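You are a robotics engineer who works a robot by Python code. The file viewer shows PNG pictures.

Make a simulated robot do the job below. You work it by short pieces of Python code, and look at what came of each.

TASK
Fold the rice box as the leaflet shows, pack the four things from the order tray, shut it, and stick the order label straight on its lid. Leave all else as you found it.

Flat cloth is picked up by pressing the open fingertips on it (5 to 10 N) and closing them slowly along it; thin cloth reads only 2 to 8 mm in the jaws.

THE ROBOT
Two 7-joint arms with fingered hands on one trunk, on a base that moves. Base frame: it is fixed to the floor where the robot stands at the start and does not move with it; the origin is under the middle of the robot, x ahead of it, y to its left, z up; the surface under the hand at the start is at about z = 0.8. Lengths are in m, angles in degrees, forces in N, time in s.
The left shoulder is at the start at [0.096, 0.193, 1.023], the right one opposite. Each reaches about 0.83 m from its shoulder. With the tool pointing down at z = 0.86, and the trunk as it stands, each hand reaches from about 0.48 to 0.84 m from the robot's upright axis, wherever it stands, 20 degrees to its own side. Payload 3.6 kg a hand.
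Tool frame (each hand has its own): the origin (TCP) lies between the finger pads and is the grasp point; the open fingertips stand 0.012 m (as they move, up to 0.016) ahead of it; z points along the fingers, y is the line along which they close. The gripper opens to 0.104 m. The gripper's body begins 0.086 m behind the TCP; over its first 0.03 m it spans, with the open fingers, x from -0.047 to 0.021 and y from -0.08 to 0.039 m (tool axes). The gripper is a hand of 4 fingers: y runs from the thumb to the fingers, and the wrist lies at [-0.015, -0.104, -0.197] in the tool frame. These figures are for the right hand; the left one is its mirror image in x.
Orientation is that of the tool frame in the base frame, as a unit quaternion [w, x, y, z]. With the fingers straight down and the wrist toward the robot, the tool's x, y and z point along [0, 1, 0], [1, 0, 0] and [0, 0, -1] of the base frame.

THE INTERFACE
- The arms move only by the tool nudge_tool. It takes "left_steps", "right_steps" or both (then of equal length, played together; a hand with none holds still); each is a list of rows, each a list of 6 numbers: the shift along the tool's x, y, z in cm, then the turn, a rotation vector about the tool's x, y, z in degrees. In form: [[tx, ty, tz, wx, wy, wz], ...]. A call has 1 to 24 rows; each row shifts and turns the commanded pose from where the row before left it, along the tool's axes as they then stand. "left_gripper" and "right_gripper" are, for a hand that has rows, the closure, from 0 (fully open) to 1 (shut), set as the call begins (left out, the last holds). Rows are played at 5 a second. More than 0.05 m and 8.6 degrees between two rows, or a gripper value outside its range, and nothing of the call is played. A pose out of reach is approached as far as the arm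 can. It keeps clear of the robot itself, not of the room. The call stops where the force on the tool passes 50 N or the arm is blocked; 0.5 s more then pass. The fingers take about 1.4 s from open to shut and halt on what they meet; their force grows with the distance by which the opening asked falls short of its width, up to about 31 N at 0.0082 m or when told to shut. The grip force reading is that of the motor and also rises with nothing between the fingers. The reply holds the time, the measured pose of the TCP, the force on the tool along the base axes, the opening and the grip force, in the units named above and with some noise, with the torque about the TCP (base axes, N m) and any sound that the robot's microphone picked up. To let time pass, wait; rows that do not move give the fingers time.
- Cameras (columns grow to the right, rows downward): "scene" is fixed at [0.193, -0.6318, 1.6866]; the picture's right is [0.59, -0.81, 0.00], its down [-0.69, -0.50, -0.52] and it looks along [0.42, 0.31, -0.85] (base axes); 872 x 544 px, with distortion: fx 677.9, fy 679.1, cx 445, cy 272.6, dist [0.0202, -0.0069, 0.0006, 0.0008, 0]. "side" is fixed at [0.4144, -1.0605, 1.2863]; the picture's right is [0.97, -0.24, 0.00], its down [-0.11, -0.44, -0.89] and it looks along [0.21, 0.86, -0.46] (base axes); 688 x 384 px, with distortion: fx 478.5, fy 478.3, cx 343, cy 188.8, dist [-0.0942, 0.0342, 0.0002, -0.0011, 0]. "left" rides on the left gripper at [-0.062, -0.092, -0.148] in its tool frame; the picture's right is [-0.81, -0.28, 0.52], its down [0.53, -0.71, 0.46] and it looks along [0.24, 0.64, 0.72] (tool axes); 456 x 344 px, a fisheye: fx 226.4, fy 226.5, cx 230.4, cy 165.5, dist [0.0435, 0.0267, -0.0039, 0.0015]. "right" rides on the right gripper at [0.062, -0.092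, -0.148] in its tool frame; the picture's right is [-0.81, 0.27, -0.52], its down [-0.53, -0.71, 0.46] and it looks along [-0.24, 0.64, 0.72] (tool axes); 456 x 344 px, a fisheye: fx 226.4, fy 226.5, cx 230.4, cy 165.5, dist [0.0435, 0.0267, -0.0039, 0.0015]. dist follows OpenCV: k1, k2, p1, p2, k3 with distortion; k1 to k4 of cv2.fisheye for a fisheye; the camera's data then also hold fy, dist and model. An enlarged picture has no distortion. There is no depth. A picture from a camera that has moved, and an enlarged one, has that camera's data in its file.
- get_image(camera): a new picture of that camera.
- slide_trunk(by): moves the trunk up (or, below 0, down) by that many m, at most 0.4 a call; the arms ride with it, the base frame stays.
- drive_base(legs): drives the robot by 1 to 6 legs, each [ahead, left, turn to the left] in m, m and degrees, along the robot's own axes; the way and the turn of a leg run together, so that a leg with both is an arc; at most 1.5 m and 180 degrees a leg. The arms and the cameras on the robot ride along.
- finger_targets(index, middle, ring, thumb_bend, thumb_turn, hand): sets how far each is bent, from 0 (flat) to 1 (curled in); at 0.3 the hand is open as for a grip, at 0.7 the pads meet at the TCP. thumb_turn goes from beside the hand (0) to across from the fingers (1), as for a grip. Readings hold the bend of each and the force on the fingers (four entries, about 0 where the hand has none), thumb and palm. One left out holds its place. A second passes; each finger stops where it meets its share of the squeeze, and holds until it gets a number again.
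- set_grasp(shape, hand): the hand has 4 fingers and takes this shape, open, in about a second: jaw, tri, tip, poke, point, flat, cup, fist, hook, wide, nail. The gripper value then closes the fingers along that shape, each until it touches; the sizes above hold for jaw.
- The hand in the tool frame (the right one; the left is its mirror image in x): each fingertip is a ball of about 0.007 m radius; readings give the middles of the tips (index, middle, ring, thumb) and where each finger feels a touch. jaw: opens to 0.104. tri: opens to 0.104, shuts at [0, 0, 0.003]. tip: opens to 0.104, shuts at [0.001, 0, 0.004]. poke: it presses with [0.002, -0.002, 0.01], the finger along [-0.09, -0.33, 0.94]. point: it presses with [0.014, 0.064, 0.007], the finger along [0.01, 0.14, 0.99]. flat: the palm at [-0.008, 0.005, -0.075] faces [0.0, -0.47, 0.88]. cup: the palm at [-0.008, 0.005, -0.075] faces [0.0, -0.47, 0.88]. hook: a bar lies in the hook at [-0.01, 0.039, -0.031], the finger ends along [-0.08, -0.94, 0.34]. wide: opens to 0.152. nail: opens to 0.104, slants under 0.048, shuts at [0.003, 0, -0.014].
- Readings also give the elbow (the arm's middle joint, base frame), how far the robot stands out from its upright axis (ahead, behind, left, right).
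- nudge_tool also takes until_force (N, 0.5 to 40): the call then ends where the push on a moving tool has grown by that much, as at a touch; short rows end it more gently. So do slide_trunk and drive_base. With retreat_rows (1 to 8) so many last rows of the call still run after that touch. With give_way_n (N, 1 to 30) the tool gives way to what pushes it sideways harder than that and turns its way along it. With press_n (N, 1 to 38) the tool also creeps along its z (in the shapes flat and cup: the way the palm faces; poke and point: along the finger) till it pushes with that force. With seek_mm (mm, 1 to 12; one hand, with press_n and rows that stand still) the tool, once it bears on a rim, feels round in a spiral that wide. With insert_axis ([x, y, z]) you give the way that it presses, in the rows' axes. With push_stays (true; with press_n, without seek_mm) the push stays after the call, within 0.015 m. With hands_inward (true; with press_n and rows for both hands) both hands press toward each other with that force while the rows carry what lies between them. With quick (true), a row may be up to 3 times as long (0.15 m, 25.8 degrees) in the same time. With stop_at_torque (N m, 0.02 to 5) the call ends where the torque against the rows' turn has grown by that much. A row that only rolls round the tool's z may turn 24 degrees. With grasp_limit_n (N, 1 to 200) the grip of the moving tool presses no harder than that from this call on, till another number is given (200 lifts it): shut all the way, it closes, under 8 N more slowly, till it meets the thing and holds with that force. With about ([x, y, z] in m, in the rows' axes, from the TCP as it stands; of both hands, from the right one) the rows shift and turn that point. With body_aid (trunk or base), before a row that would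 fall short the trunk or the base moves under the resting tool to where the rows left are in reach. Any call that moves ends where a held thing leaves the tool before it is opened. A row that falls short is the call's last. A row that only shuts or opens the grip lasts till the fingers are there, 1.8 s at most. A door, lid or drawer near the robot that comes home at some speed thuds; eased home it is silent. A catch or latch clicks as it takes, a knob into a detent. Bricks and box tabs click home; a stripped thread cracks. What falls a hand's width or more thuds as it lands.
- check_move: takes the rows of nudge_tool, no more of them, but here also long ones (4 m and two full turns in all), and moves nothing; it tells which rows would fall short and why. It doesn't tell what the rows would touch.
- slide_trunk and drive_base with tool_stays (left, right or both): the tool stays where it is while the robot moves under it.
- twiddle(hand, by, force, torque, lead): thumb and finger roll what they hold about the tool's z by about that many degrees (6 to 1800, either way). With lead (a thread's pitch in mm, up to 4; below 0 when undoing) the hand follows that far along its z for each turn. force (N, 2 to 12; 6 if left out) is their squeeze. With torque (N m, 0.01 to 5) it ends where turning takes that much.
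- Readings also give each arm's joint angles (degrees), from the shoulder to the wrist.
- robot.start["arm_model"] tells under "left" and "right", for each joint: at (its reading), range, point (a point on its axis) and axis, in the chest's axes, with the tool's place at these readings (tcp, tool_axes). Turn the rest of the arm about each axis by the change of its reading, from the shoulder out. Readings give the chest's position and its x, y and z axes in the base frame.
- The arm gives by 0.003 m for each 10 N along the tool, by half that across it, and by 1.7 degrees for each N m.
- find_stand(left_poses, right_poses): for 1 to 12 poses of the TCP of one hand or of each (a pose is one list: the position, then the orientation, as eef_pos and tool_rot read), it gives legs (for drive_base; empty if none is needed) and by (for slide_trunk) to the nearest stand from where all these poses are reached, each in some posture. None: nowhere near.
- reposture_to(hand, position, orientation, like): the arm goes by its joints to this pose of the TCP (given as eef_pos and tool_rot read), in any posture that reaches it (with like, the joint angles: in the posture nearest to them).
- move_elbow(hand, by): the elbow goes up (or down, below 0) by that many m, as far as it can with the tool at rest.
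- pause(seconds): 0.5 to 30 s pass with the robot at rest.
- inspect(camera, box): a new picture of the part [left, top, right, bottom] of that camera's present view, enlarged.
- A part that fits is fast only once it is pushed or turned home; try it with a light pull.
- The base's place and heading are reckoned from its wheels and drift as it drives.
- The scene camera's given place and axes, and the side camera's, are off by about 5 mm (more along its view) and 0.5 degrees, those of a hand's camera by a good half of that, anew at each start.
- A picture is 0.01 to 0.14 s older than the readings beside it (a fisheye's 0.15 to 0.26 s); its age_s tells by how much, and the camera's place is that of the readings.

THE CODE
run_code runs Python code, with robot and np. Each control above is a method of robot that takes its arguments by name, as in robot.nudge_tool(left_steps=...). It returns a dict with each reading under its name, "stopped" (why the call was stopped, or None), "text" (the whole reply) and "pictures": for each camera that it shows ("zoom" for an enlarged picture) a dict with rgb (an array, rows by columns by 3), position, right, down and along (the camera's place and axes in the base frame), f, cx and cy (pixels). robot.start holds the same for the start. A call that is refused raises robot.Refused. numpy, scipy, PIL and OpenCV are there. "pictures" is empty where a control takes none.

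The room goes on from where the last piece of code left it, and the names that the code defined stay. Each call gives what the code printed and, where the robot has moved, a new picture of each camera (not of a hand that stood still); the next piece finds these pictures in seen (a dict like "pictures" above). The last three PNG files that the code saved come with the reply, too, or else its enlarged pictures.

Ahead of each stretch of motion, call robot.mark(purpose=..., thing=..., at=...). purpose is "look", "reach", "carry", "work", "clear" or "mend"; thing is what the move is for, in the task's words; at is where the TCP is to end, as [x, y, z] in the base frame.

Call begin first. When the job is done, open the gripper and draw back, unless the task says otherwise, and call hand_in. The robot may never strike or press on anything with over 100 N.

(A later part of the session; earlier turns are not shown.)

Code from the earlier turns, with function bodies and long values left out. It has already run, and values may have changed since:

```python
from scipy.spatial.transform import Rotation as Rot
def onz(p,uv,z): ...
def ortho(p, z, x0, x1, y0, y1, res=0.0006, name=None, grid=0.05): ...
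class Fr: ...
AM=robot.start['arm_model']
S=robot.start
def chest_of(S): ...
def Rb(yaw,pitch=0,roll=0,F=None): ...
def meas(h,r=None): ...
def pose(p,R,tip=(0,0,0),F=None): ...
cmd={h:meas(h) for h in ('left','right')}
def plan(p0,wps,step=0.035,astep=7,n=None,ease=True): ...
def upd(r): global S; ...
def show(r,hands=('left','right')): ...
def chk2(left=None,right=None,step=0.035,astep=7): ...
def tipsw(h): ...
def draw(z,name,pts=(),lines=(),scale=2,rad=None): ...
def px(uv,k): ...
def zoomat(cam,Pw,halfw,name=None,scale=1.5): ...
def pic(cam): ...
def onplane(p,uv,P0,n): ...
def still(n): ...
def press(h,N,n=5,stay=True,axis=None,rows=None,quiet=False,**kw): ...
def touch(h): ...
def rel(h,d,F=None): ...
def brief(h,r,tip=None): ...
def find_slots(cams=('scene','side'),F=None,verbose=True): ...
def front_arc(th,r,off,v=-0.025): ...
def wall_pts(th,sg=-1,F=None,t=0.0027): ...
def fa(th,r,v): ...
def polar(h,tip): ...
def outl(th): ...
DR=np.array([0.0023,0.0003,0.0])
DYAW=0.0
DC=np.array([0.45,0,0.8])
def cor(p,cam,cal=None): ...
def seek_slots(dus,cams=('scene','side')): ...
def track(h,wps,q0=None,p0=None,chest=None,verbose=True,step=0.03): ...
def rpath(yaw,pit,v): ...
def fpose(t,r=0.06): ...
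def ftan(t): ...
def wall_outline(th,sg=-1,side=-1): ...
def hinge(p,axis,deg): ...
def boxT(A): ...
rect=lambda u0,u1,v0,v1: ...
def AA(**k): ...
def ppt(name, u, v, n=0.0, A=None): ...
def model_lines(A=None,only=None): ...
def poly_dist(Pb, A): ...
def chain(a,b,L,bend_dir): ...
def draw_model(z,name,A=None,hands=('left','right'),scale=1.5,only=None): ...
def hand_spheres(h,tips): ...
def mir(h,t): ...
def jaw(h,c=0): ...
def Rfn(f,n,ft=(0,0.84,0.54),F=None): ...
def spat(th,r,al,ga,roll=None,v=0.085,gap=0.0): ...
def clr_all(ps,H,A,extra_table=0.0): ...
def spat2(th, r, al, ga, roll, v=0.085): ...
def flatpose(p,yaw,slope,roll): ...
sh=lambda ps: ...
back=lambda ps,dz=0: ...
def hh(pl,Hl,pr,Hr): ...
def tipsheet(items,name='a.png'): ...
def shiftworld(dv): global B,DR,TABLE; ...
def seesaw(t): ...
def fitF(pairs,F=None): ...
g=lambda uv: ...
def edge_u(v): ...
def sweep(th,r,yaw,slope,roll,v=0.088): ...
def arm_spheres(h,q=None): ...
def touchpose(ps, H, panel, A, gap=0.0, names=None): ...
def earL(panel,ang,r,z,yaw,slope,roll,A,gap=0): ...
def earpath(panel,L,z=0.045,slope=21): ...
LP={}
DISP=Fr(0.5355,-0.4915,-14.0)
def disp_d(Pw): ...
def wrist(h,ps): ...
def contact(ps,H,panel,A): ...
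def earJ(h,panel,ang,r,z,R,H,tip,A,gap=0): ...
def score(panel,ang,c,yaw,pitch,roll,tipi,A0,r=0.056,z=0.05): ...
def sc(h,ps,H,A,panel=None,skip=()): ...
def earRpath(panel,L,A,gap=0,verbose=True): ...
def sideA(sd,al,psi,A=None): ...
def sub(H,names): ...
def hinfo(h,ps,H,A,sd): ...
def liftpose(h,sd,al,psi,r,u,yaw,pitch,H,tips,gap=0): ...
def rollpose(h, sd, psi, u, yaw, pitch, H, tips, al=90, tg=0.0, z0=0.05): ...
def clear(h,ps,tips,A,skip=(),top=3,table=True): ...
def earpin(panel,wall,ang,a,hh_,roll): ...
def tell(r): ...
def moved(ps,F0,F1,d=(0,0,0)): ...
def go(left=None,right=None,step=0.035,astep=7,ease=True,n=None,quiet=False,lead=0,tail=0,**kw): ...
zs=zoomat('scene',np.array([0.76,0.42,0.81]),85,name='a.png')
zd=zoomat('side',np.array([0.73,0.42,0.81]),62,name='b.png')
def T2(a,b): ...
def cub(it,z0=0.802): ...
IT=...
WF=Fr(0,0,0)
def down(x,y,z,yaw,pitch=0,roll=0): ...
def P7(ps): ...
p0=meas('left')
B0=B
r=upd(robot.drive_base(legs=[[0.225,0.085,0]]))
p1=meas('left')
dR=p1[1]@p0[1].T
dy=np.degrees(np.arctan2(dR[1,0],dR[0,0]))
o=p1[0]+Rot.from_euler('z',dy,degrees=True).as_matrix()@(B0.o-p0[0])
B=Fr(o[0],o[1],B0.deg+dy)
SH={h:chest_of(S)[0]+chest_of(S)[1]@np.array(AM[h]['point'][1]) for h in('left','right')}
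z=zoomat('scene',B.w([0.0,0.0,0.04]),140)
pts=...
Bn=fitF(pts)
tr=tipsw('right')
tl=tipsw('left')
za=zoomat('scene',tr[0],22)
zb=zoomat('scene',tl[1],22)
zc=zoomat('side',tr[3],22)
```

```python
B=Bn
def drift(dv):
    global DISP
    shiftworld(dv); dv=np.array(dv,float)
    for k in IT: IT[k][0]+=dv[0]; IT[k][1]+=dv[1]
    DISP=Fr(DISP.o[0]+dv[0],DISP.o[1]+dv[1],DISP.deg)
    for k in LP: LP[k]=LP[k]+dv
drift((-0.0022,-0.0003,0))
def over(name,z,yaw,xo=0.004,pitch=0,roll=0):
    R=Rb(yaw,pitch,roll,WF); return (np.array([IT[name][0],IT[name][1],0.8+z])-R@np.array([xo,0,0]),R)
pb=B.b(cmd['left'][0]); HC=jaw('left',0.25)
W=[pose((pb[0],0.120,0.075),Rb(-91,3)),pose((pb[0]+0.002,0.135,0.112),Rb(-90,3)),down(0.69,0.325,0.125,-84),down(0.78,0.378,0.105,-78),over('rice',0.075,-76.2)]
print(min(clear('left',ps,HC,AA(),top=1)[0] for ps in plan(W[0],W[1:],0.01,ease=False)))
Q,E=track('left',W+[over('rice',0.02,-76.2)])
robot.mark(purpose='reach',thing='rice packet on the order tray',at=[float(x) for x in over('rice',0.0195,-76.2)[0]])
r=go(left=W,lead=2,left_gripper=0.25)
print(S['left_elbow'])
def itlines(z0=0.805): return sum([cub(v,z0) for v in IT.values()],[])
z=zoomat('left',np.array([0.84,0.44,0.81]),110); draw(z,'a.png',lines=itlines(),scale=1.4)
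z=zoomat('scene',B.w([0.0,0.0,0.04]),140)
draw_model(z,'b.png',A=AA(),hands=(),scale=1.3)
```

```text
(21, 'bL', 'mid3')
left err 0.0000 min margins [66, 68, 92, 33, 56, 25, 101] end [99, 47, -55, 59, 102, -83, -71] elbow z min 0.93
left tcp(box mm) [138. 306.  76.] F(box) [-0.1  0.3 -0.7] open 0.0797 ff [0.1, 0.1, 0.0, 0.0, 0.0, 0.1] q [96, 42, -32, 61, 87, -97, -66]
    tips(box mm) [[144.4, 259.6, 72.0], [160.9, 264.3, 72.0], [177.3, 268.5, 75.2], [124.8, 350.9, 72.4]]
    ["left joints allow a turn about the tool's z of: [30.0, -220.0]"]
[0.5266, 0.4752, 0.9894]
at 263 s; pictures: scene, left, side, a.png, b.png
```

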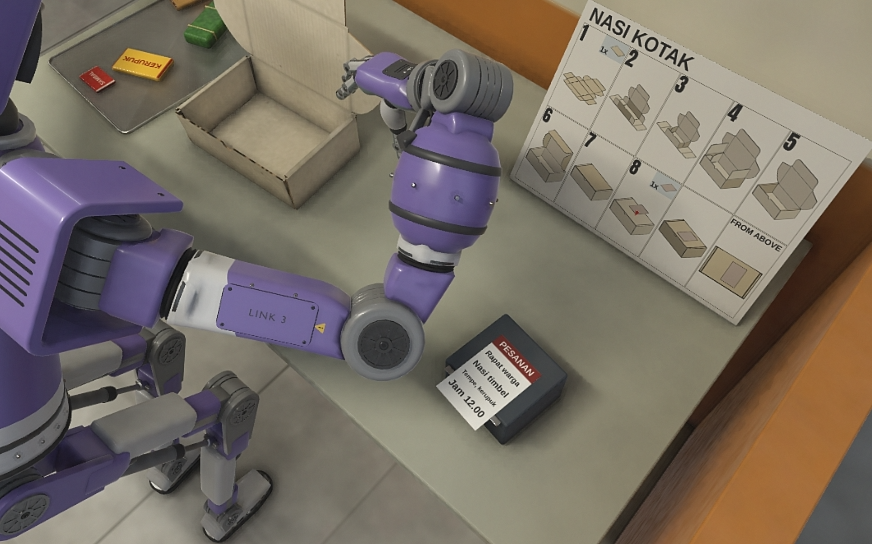

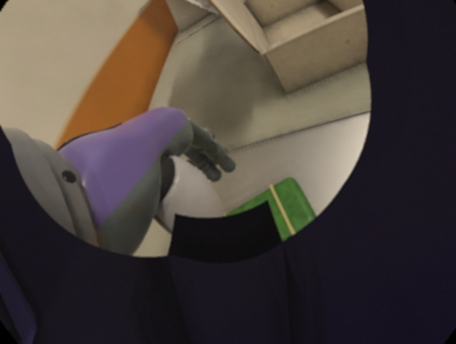

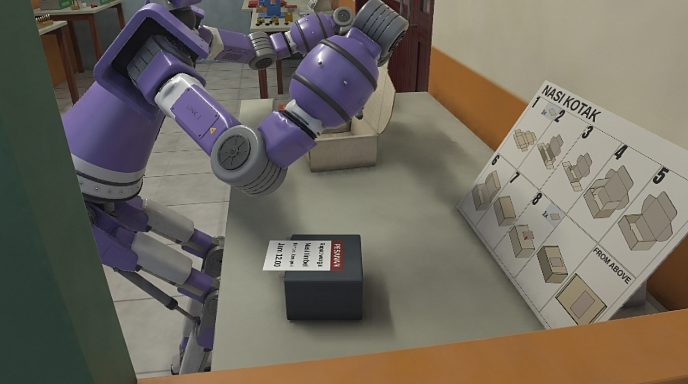

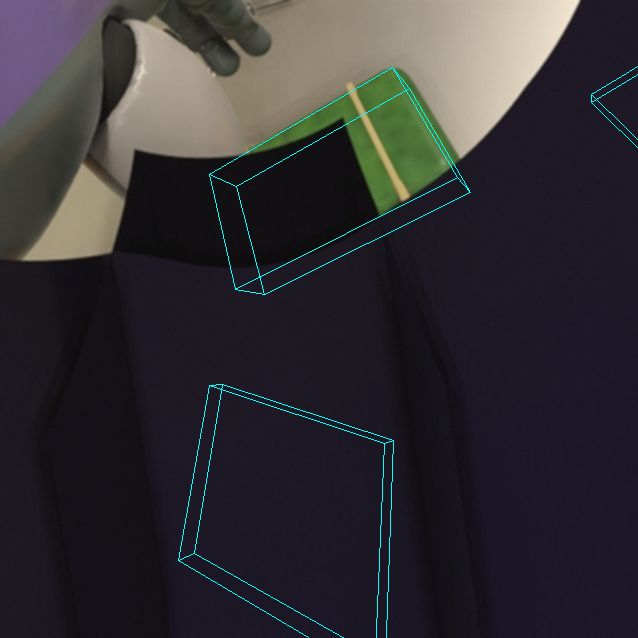

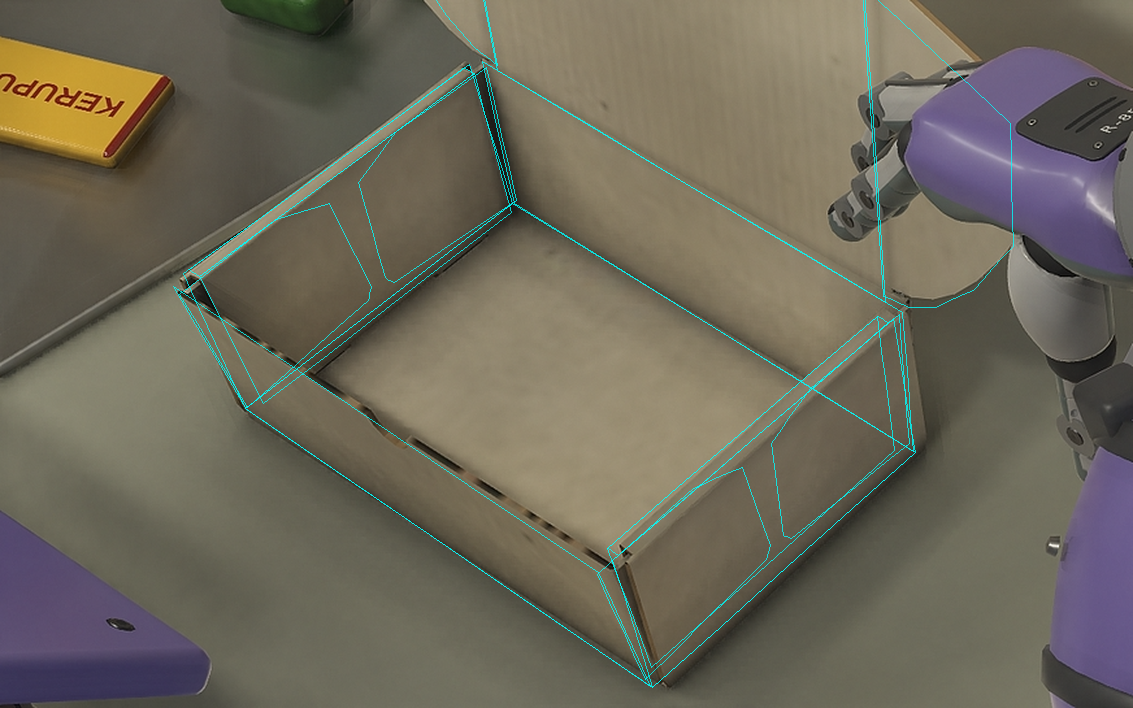

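```python
zb=z
pts=[((-0.0805,0.123),onz(zb,px((246,409),1.3),0.8005)),((-0.0805,-0.1235),onz(zb,px((668,686),1.3),0.8)),((0.0805,-0.1235),onz(zb,px((927,443),1.3),0.8)),((0.078,0.114),onz(zb,px((516,207),1.3),0.8027))]
B=fitF(pts); print(B.o,B.deg)
g=over('rice',0.0205,-76.2)
r=go(left=[g],n=4,until_force=8); f0=np.array(S['left_ft_force'])
r=upd(robot.nudge_tool(left_steps=still(1),left_gripper=1.0,grasp_limit_n=16)); show(r,['left']); tell(r)
```

```text
shift [4.1 1.9] turn 1.36 res [[-1.3, -0.8], [0.2, 1.0], [-0.1, 1.0], [1.2, -1.2]]
[0.67370064 0.07721372 0.8       ] -0.06982910054549873
left tcp(box mm) [141.2 302.3  20.8] F(box) [-0.3 -0.2 -0.6] open 0.0797 ff [0.0, 0.0, 0.0, 0.1, 0.0, 0.0] q [90, 41, -32, 60, 86, -92, -70]
    tips(box mm) [[146.5, 255.8, 16.8], [163.2, 260.0, 16.8], [179.6, 263.8, 19.9], [129.1, 347.5, 17.2]]
    ["left joints allow a turn about the tool's z of: [30.0, -220.0]"]
left tcp(box mm) [141.3 302.3  20.4] F(box) [ 0.4  0.7 -0.5] open 0.0521 ff [8.3, 4.4, 2.2, 0.0, 14.6, 0.0] q [90, 41, -32, 60, 86, -92, -70]
    tips(box mm) [[143.3, 268.6, 16.7], [159.5, 272.9, 16.3], [175.4, 276.7, 21.0], [132.3, 336.0, 17.6]]
    ["left joints allow a turn about the tool's z of: [30.0, -220.0]"]
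['left_touch: [[-0.0062, 0.0283, 0.004], [0.0108, 0.0277, 0.0042], [0.026, 0.0269, -0.0007], [-0.0005, -0.0304, 0.0032]]']
at 267 s; pictures: scene, left, side
```

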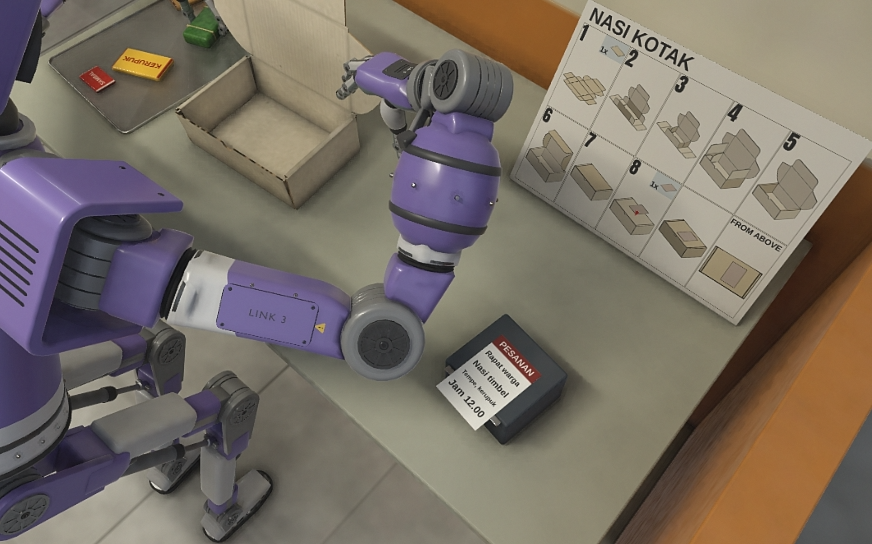

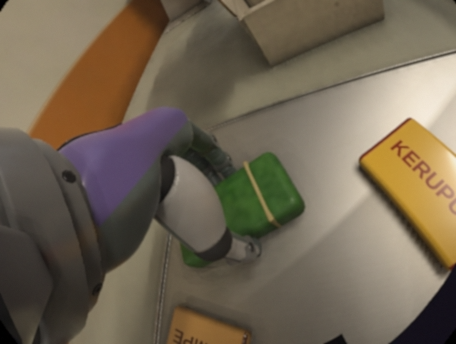

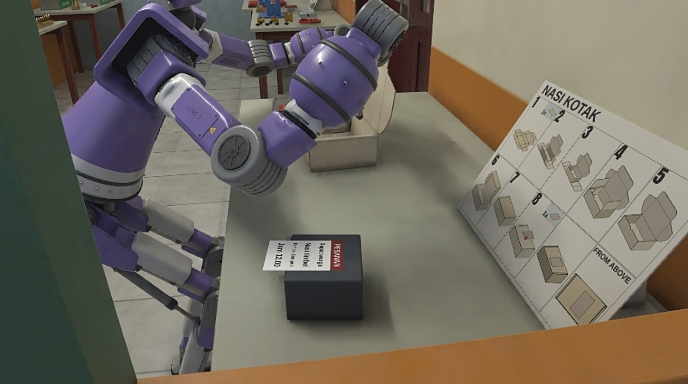

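```python
z=pic('left'); draw(z,'a.png',lines=itlines(),scale=2.5)
def held(H,name,ps,z0=0.805):
    x,y,d,L,W_,H_=IT[name]; F_=Fr(x,y,d); pts=[(a*L/2,b*W_/2,c) for a in(-1,-.5,0,.5,1) for b in(-1,0,1) for c in(z0-0.8,H_)]
    C=(F_.w(np.array(pts))-ps[0])@ps[1]
    return (H[0]+[name]*len(C),np.vstack([H[1],C]),np.r_[H[2],np.full(len(C),0.001)])
HH=held(hand_spheres('left',S['left_fingertips']),'rice',meas('left'))
pl=pose((0.006,-0.038,0.0200),Rb(-90))
W=[over('rice',0.07,-76.2),down(0.77,0.365,0.12,-79),down(0.685,0.29,0.128,-85),pose((0.0,0.06,0.128),Rb(-90)),pose((0.005,-0.028,0.112),Rb(-90)),pose((0.006,-0.038,0.07),Rb(-90)),pose((0.006,-0.038,0.028),Rb(-90))]
print(sorted([clear('left',ps,HH,AA(),top=1)[0] for ps in plan(W[0],W[1:],0.01,ease=False)])[:3],clear('left',pl,jaw('left',0.3),AA(),top=3))
Q,E=track('left',W)
robot.mark(purpose='carry',thing='rice packet',at=[float(x) for x in pl[0]])
r=go(left=W,step=0.04)
print(S['left_elbow'])
z=zoomat('scene',B.w([0.0,0.0,0.04]),140)
draw_model(z,'b.png',A=AA(),hands=(),scale=1.3,only=('base',))
```

```text
[(9, 'base', 'rice'), (11, 'dL', 'ring1'), (11, 'iR', 'mid1')] [(6, 'base', 'mid3'), (7, 'iR', 'mid1'), (9, 'TABLE', 'mid3')]
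left err 0.0000 min margins [62, 51, 76, 34, 56, 21, 105] end [101, 28, -71, 102, 85, -67, -22] elbow z min 0.98
left tcp(box mm) [  6.3 -38.7  27.8] F(box) [ 0.2 -0.2 -1.8] open 0.0512 ff [8.0, 5.4, 2.1, 0.1, 15.3, 0.0] q [86, 21, -51, 102, 74, -83, -26]
    tips(box mm) [[0.5, -70.4, 24.4], [17.4, -70.8, 24.0], [34.2, -71.4, 27.1], [6.7, -3.7, 25.3]]
    ["left joints allow a turn about the tool's z of: [150.0, -90.0]"]
[0.5454, 0.3643, 0.9121]
at 271 s; pictures: scene, left, side, a.png, b.png
```

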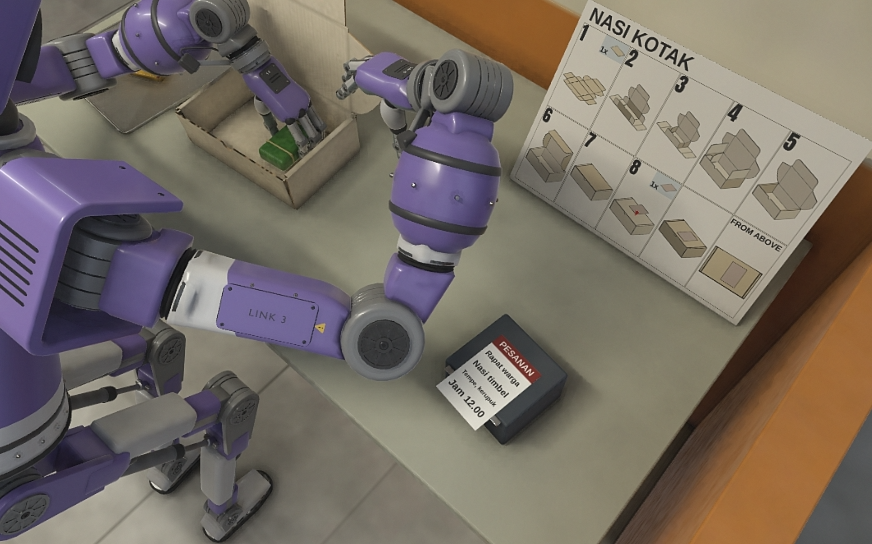

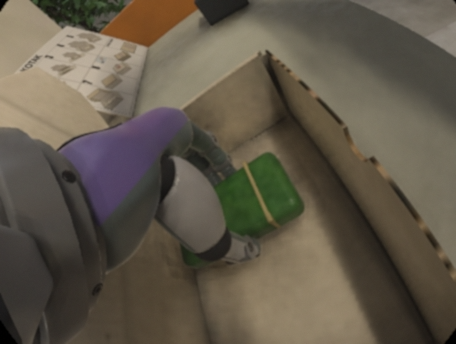

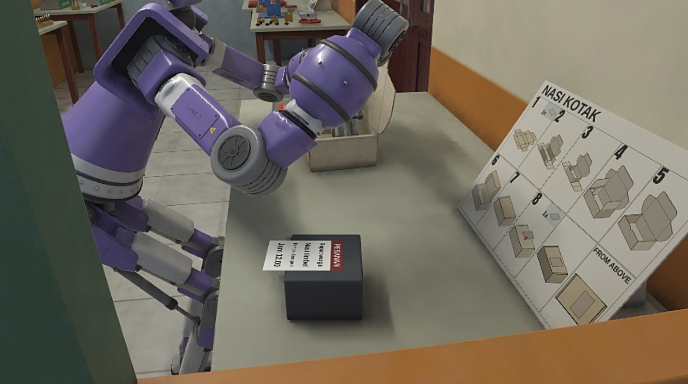

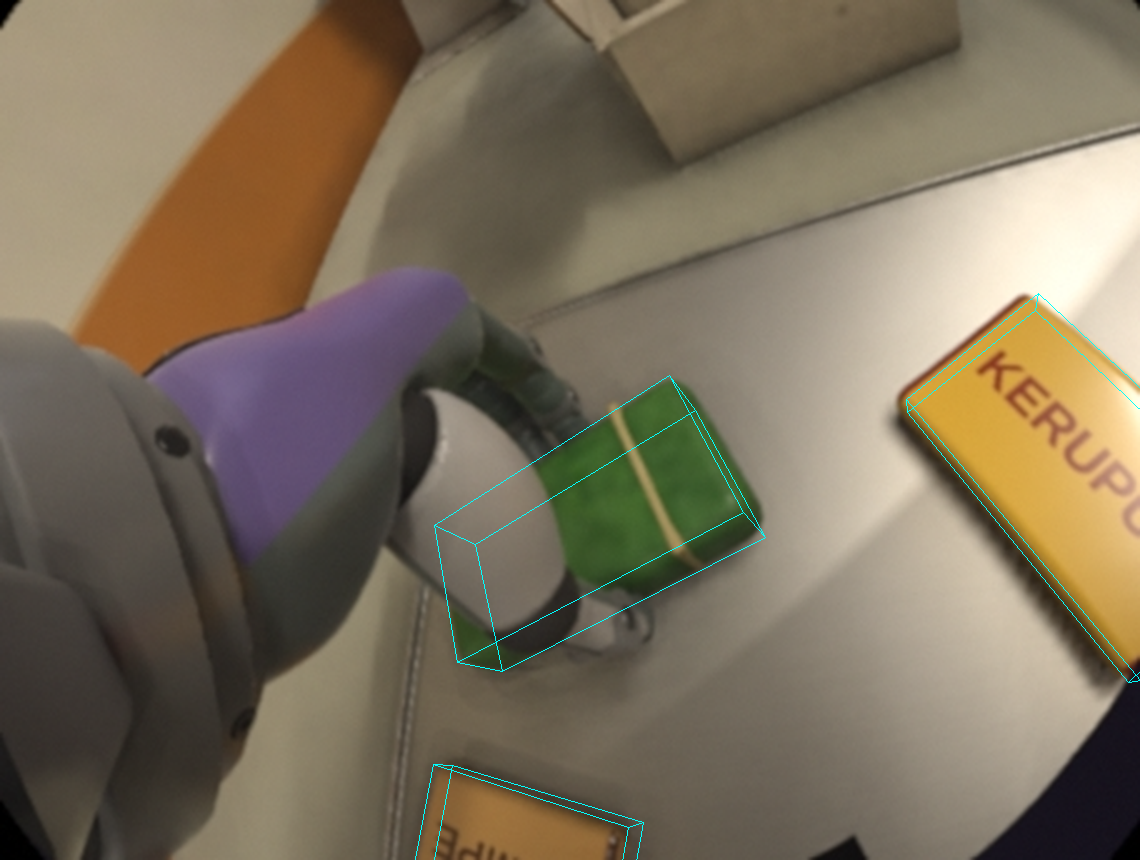

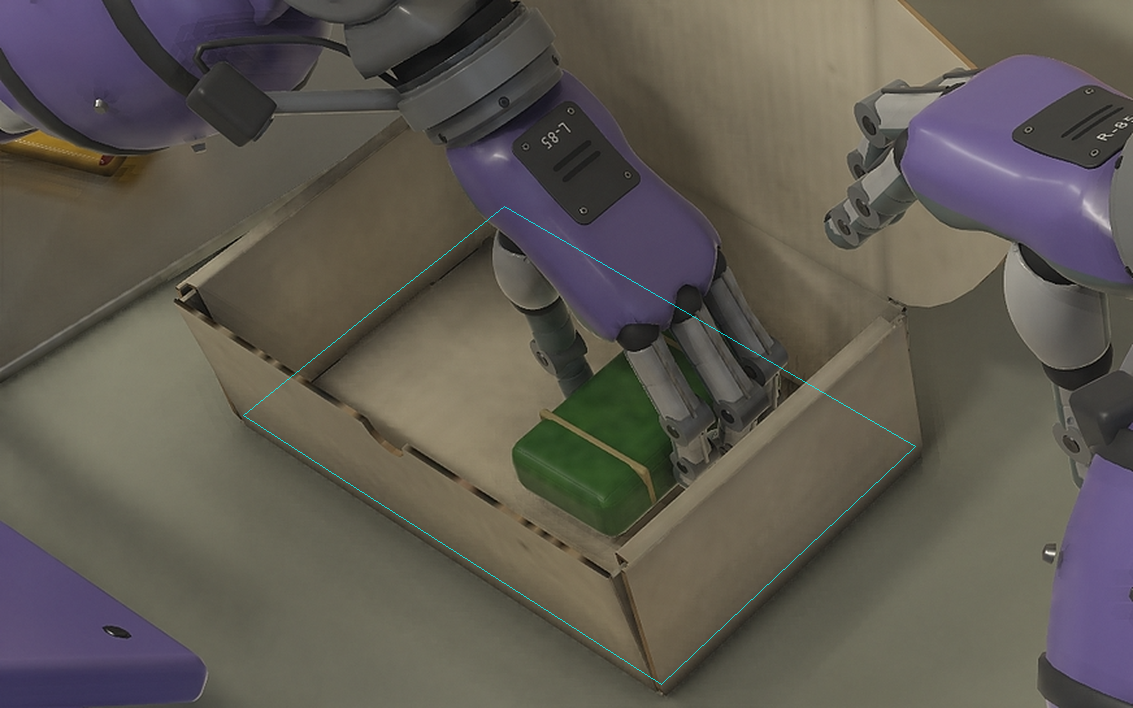

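```python
r=go(left=[pose((0.006,-0.038,0.0165),Rb(-90))],n=2,until_force=3)
dv=np.array([-0.0022,-0.0003,0])
rim=[onz(zs,px(p,1.5),0.808)+dv for p in ((1095,2),(1305,150))]; print(rim)
rim2=[onz(zd,px(p,1.5),0.808)+dv for p in ((893,210),(1005,398),(870,203),(200,220))]; print(rim2)
IN={'rice':[*B.w((0.010,-0.0375,0))[:2],B.deg,0.102,0.056,0.0267]}
cmd['left']=meas('left')
W=[pose((0.005,-0.036,0.075),Rb(-90)),pose((0.0,-0.01,0.112),Rb(-86)),pose((-0.01,0.12,0.128),Rb(-68)),down(0.68,0.33,0.125,-48),down(0.79,0.455,0.095,-24),over('tempe',0.06,-15.5)]
HC=jaw('left',0.33)
print(sorted([clear('left',ps,HC,AA(),top=1)[0] for ps in plan(cmd['left'],W,0.01,ease=False)])[:3])
Q,E=track('left',W+[over('tempe',0.017,-15.5)])
chk2(left=W)
```

```text
STOPPED: stopped in row 2 (left hand): the force on the tool changed by as much as was asked; the commanded pose now lies on the row's line, as far along as the tool got
left tcp(box mm) [  6.  -39.1  18.7] F(box) [ 0.4 -0.4  0.1] open 0.0512 ff [8.1, 5.4, 2.5, 0.0, 16.0, 0.0] q [85, 21, -52, 102, 73, -82, -26]
    tips(box mm) [[0.2, -70.8, 15.3], [17.1, -71.2, 14.9], [34.3, -70.7, 18.3], [6.4, -4.1, 16.2]]
    ["left joints allow a turn about the tool's z of: [150.0, -90.0]", "stopped in row 2 (left hand): the force on the tool changed by as much as was asked; the commanded pose now lies on the row's line, as far along as the tool got"]
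[array([0.90307978, 0.41124442, 0.808     ]), array([0.89297156, 0.32490313, 0.808     ])]
[array([0.91797754, 0.50171538, 0.808     ]), array([0.88561438, 0.25367018, 0.808     ]), array([0.91140211, 0.51436553, 0.808     ]), array([0.62415721, 0.5580668 , 0.808     ])]
[(7, 'iR', 'mid1'), (8, 'iR', 'mid1'), (9, 'iR', 'mid1')]
left err 0.0000 min margins [71, 45, 94, 22, 70, 32, 149] end [90, 56, -46, 69, 75, -60, -13] elbow z min 0.93
['every row is in reach']
at 272 s; pictures: scene, left, side
```

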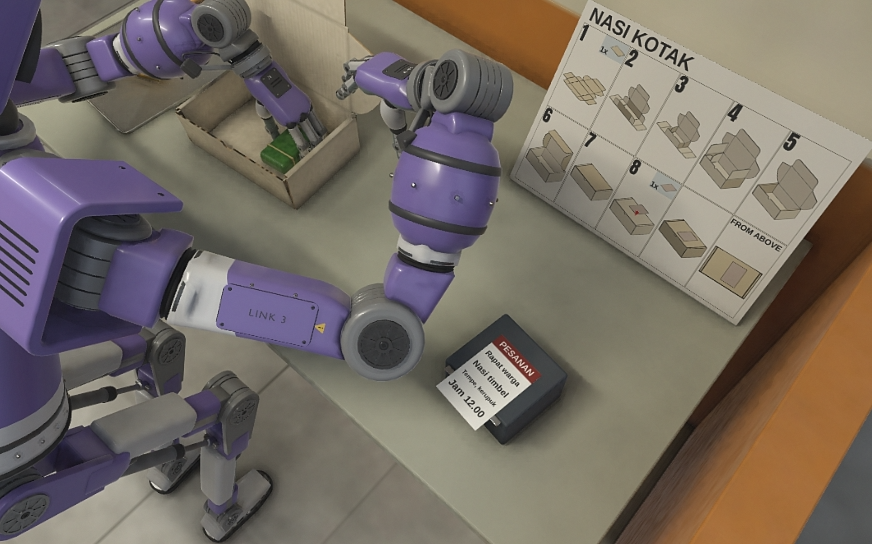

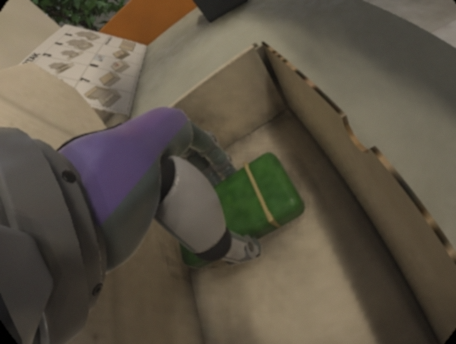

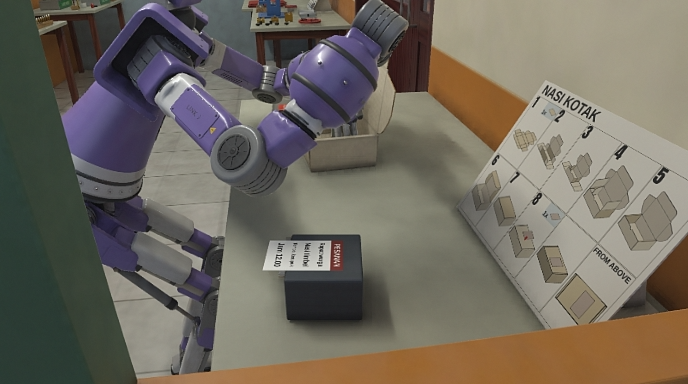

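```python
robot.mark(purpose='clear',thing='rice packet',at=[float(x) for x in W[1][0]])
r=go(left=W[:2],lead=2,left_gripper=0.33,ease=False,quiet=True)
robot.mark(purpose='reach',thing='tempe on the order tray',at=[float(x) for x in over('tempe',0.017,-15.5)[0]])
r=go(left=W[2:],step=0.042,left_gripper=0.15)
print(S['left_elbow'])
del IT['rice']
z=zoomat('left',np.array([0.87,0.485,0.81]),70); draw(z,'a.png',lines=itlines(),scale=1.5); zl=z
ortho(z,0.812,0.79,0.94,0.42,0.57,res=0.0002,name='b.png',grid=0.01);
z=zoomat('side',np.array([0.86,0.48,0.82]),30); draw(z,'c.png',lines=itlines(),pts=list(tipsw('left')),scale=1.5,rad=0.0072)
```

```text
left tcp(box mm) [181.9 407.8  62.3] F(box) [ 0.5  0.1 -0.5] open 0.0887 ff [0.0, 0.1, 0.0, 0.1, 0.0, 0.0] q [86, 50, -26, 70, 64, -75, -15]
    tips(box mm) [[229.9, 388.9, 58.5], [234.0, 404.3, 58.2], [238.5, 421.0, 60.3], [131.9, 421.9, 59.8]]
    ["left joints allow a turn about the tool's z of: [40.0, -130.0]"]
[0.4827, 0.5037, 0.9732]
at 279 s; pictures: scene, left, side, a.png, b.png, c.png
```

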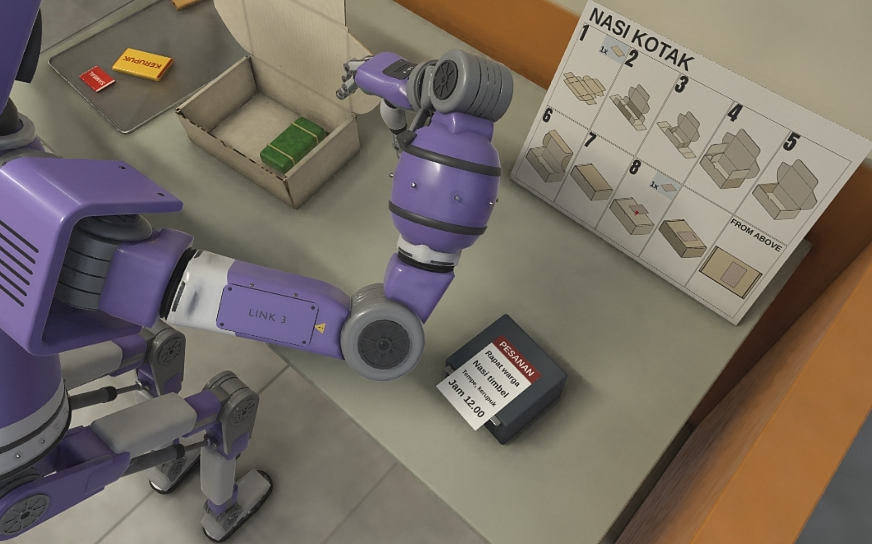

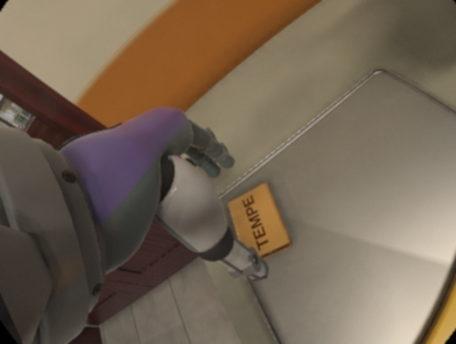

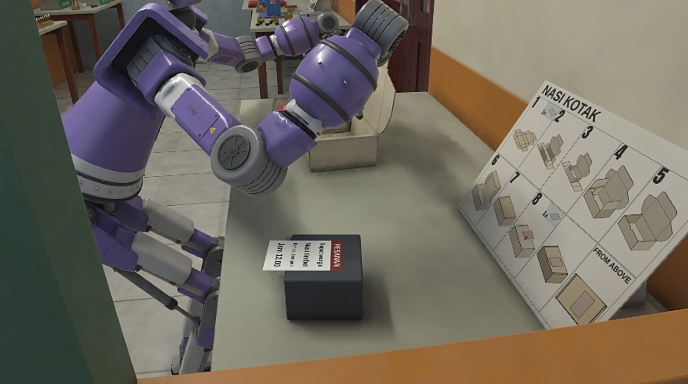

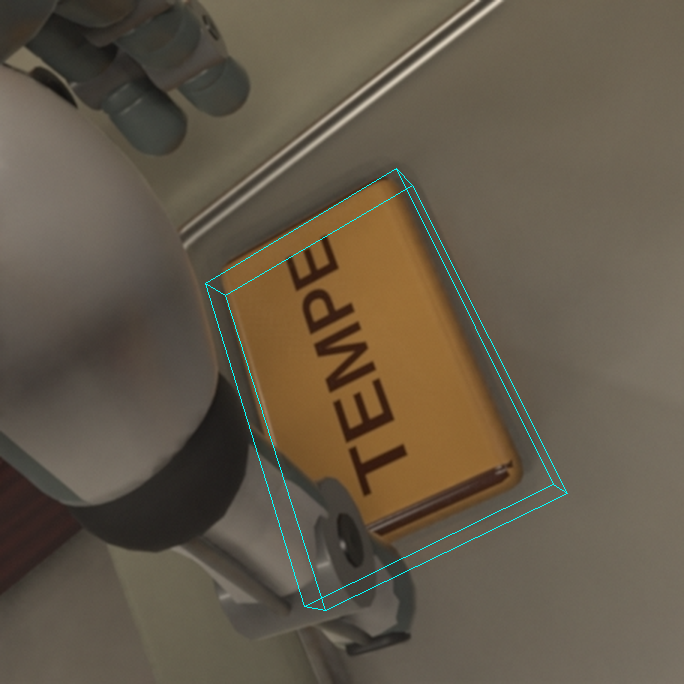

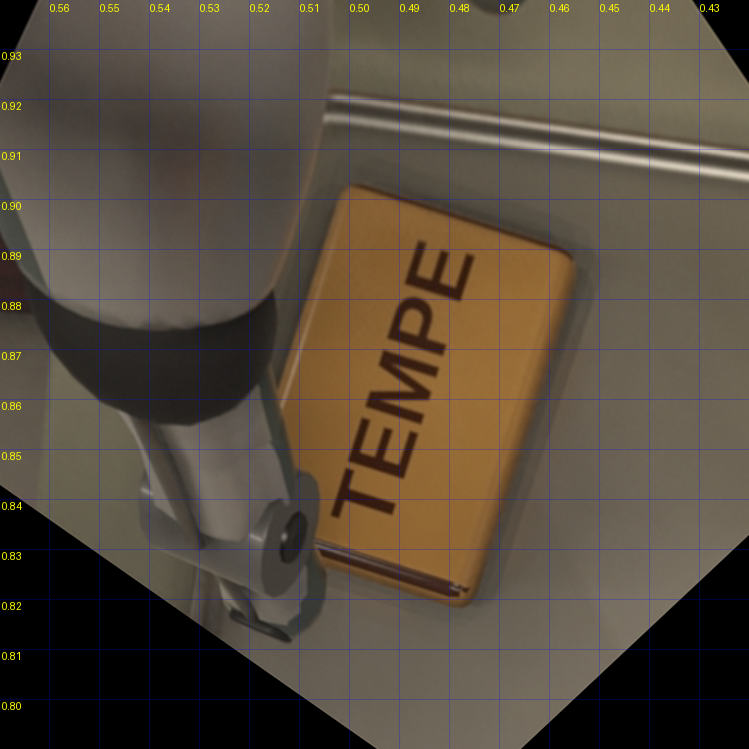

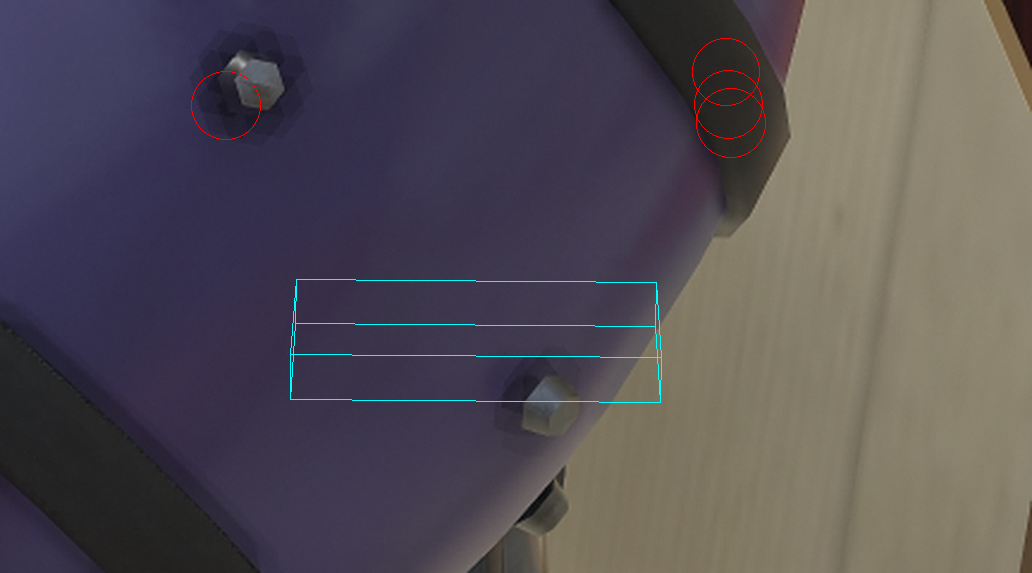

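```python
IT['tempe']=[0.860,0.489,-17.0,0.074,0.050,0.0145]
IT['kerupuk'][0]+=0.002; IT['sambal'][0]+=0.002
def over(name,z,yaw,xo=0.004,yo=0.0,pitch=0,roll=0):
    R=Rb(yaw,pitch,roll,WF); return (np.array([IT[name][0],IT[name][1],0.8+z])-R@np.array([xo,yo,0]),R)
r=go(left=[over('tempe',0.027,-17,0.006,0.0045)],n=3,quiet=True)
r=go(left=[over('tempe',0.012,-17,0.006,0.0045)],n=3,until_force=2.5); tell(r); print(meas('left')[0])
z=zoomat('left',np.array([0.87,0.485,0.81]),80); draw(z,'a.png',lines=itlines(),scale=1.5)
```

```text
STOPPED: stopped in row 3 (left hand): the force on the tool changed by as much as was asked; the commanded pose now lies on the row's line, as far along as the tool got
left tcp(box mm) [178.3 409.   16.3] F(box) [-0.2  1.   1. ] open 0.0884 ff [0.1, 0.7, 0.0, 0.0, 0.1, 0.0] q [81, 49, -25, 69, 64, -69, -18]
    tips(box mm) [[225.9, 389.3, 12.6], [230.3, 404.6, 12.3], [235.2, 421.3, 14.6], [128.6, 423.9, 13.7]]
    ["left joints allow a turn about the tool's z of: [40.0, -130.0]", "stopped in row 3 (left hand): the force on the tool changed by as much as was asked; the commanded pose now lies on the row's line, as far along as the tool got"]
['left_touch: [-, [0.0073, 0.0532, 0.0124], -, -]']
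[0.8525 0.486  0.8163]
at 281 s; pictures: scene, left, side, a.png
```

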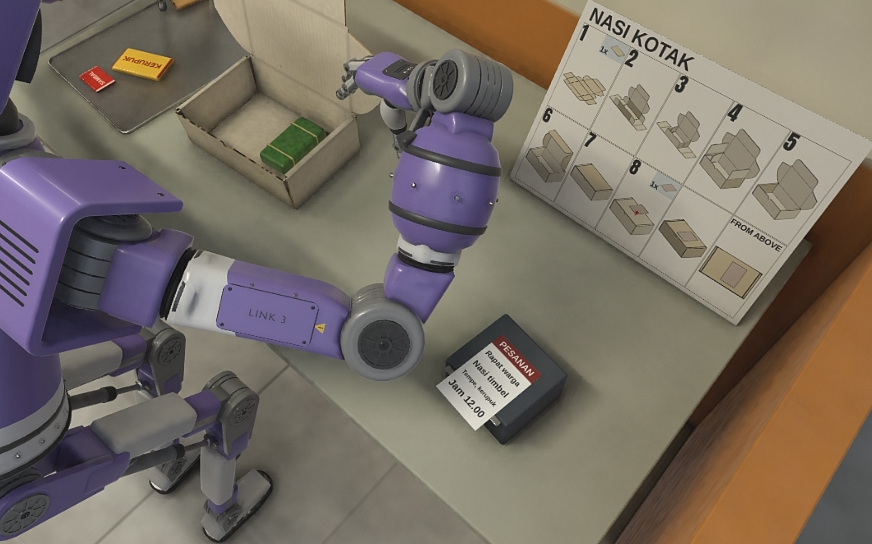

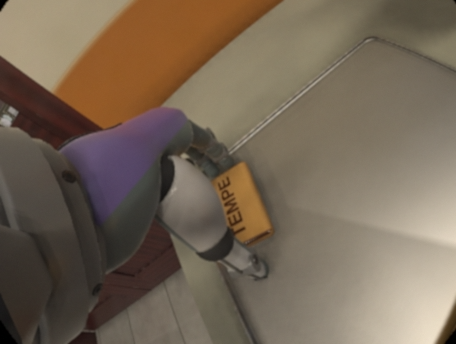

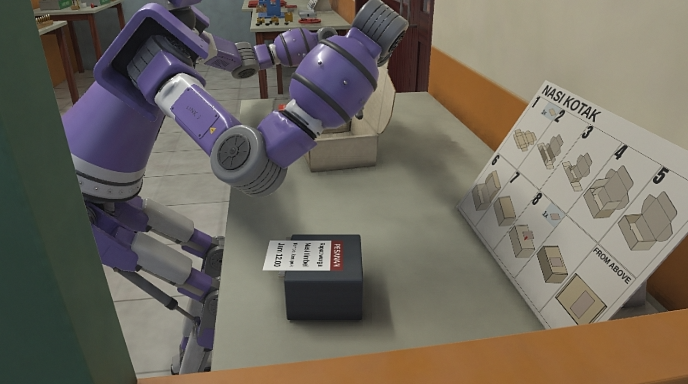

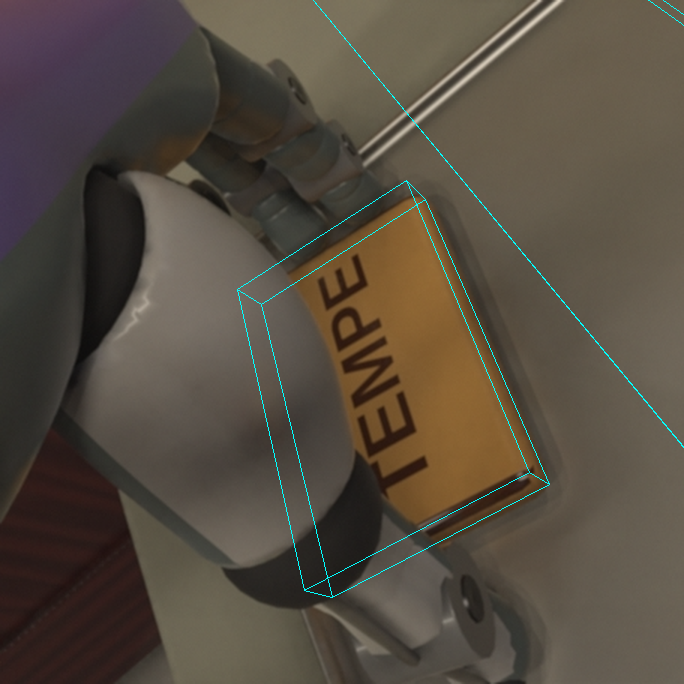

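```python
r=upd(robot.nudge_tool(left_steps=still(1),left_gripper=1.0,grasp_limit_n=11)); show(r,['left']); tell(r)
z=zoomat('left',np.array([0.86,0.485,0.81]),80,name='a.png')
```

```text
left tcp(box mm) [178.4 408.8  16.4] F(box) [-0.3 -0.   1. ] open 0.0698 ff [6.1, 4.2, 1.2, 0.2, 10.4, 0.1] q [81, 49, -25, 69, 64, -69, -18]
    tips(box mm) [[216.2, 391.8, 12.2], [222.5, 406.9, 12.4], [226.4, 423.6, 15.2], [136.8, 422.3, 13.3]]
    ["left joints allow a turn about the tool's z of: [40.0, -130.0]"]
['left_touch: [[-0.0063, 0.0369, 0.0033], [0.0096, 0.0381, 0.0057], [0.0276, 0.037, 0.0011], [0.0006, -0.0388, 0.0028]]']
at 283 s; pictures: scene, left, side, a.png
```

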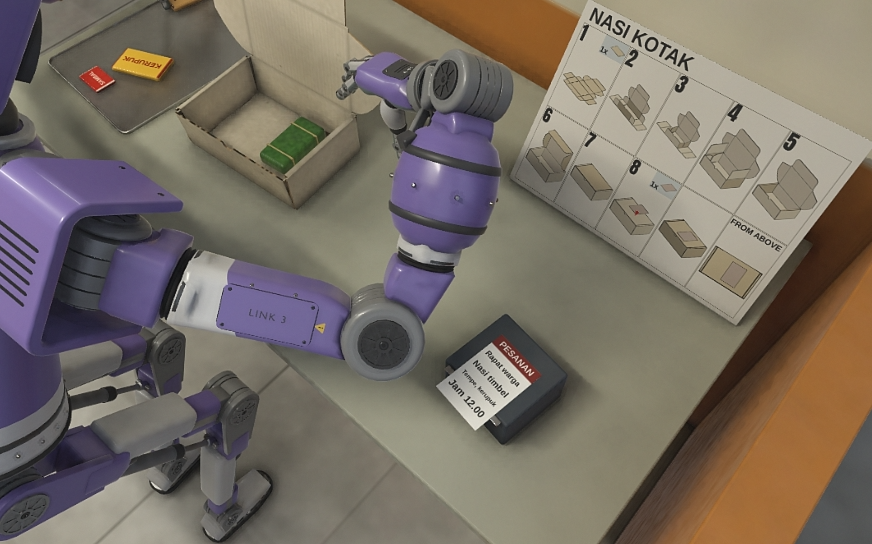

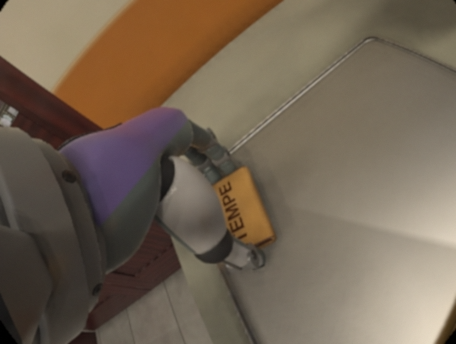

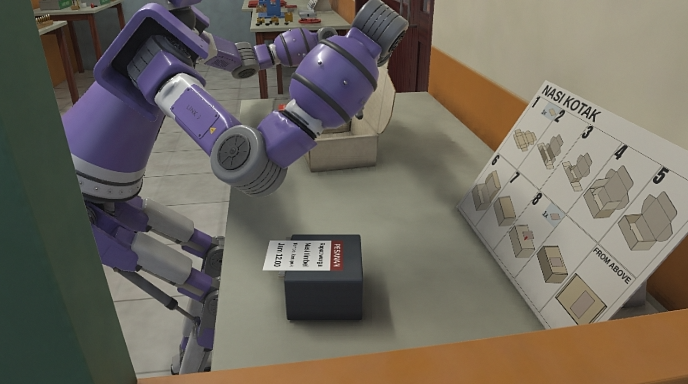

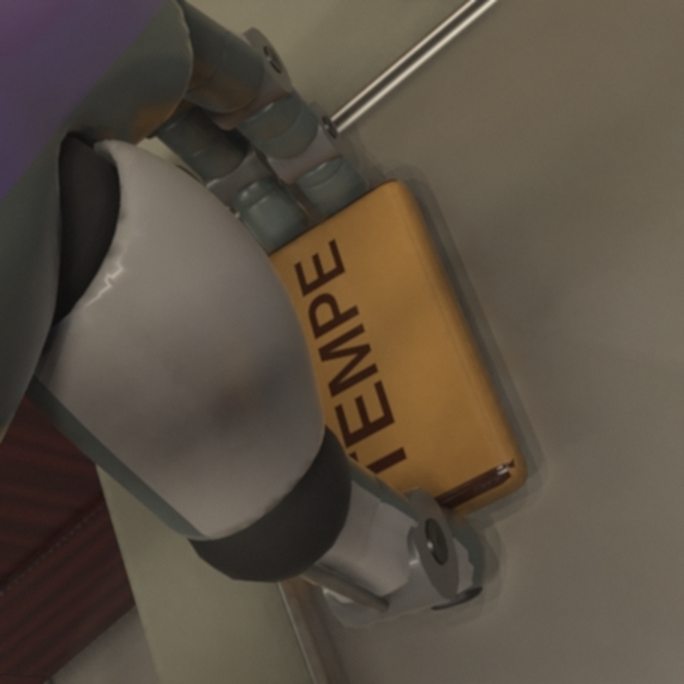

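```python
cmd['left']=meas('left'); P_=cmd['left'][0]; IT['tempe'][:2]=(P_+cmd['left'][1]@[0.006,-0.001,0])[:2]
HH=held(hand_spheres('left',S['left_fingertips']),'tempe',meas('left'),z0=0.804)
pl=pose((0.001,0.044,0.0155),Rb(-4))
W=[(P_+[0,0,0.035],cmd['left'][1]),down(0.79,0.44,0.10,-16),down(0.675,0.32,0.122,-12),pose((-0.004,0.15,0.125),Rb(-8)),pose((0.0,0.055,0.11),Rb(-5)),pose((0.001,0.044,0.07),Rb(-4)),pose((0.001,0.044,0.025),Rb(-4))]
print(sorted([clear('left',ps,HH,AA(),top=1)[0] for ps in plan(W[0],W[1:],0.01,ease=False)])[:3],clear('left',pl,jaw('left',0.14),AA(),top=4))
Q,E=track('left',W)
chk2(left=W)
```

```text
[(9, 'base', 'tempe'), (15, 'back', 'mid1'), (16, 'bL', 'tempe')] [(2, 'base', 'mid3'), (4, 'TABLE', 'mid3'), (9, 'back', 'mid2'), (21, 'front', 'th3')]
left err 0.0000 min margins [55, 58, 57, 7, 95, 15, 82] end [111, 35, -90, 129, 41, -91, 90] elbow z min 0.97
['every row is in reach']
at 283 s; pictures: scene, side
```

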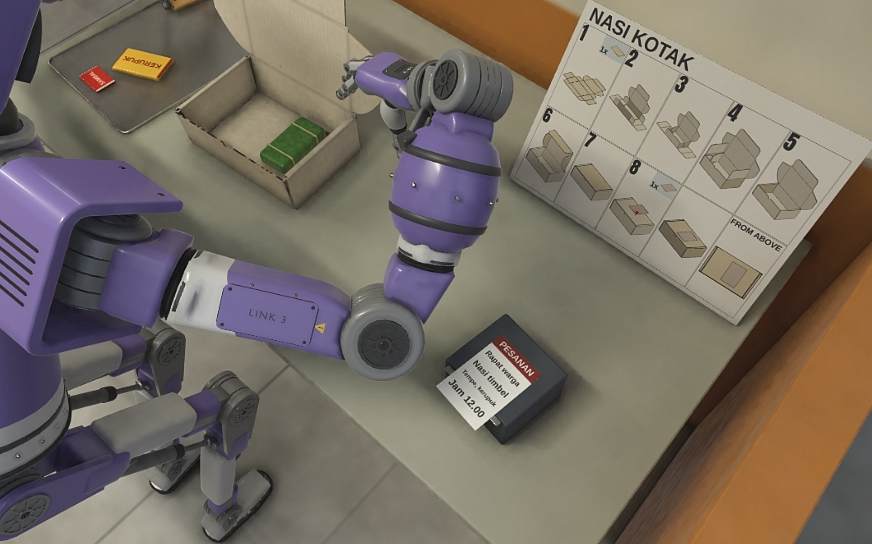

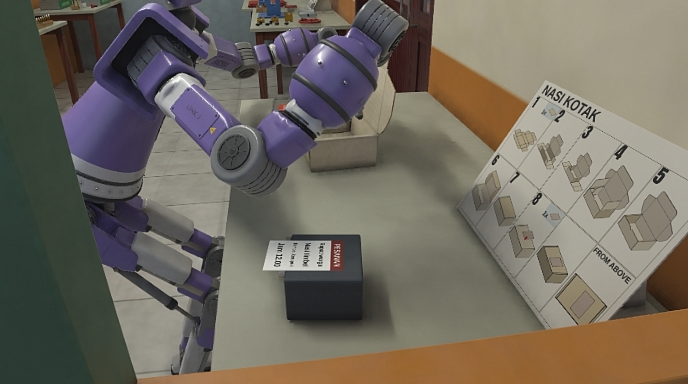

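```python
W[-2:]=[pose((-0.002,0.044,0.07),Rb(-4)),pose((-0.002,0.044,0.025),Rb(-4))]
pl=pose((-0.002,0.044,0.0125),Rb(-4))
robot.mark(purpose='carry',thing='tempe',at=[float(x) for x in pl[0]])
r=go(left=W,step=0.04); print(S['left_elbow']); tell(r)
if not r['stopped'] and S['left_opening']>0.06:
    r=go(left=[pl],n=2,until_force=2.5)
z=zoomat('scene',B.w([0.0,0.0,0.04]),140,name='a.png')
```

```text
left tcp(box mm) [-0.7 44.6 23.3] F(box) [ 0.8 -0.3 -0.1] open 0.0692 ff [5.9, 3.3, 1.1, 0.1, 10.4, 0.0] q [99, 34, -78, 130, 36, -97, 82]
    tips(box mm) [[39.9, 36.2, 19.0], [42.8, 52.4, 19.2], [43.9, 68.2, 21.8], [-44.2, 48.6, 20.3]]
    ["left joints allow a turn about the tool's z of: [250.0, -80.0]"]
[0.5524, 0.4307, 0.9737]
['left_touch: [[-0.0063, 0.0356, 0.0044], [0.011, 0.0372, 0.0038], [0.0267, 0.0368, 0.0009], [-0.0003, -0.0384, 0.0027]]']
STOPPED: stopped in row 2 (left hand): the force on the tool changed by as much as was asked; the commanded pose now lies on the row's line, as far along as the tool got
left tcp(box mm) [-2.  44.7 14.7] F(box) [-0.3  0.7  0.5] open 0.0692 ff [5.8, 4.4, 1.1, 0.0, 10.4, 0.1] q [98, 34, -79, 130, 34, -96, 82]
    tips(box mm) [[38.6, 36.3, 10.7], [41.5, 52.4, 10.9], [42.6, 68.3, 13.6], [-45.5, 48.8, 11.4]]
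    ["left joints allow a turn about the tool's z of: [250.0, -80.0]", "stopped in row 2 (left hand): the force on the tool changed by as much as was asked; the commanded pose now lies on the row's line, as far along as the tool got"]
at 288 s; pictures: scene, left, side, a.png
```

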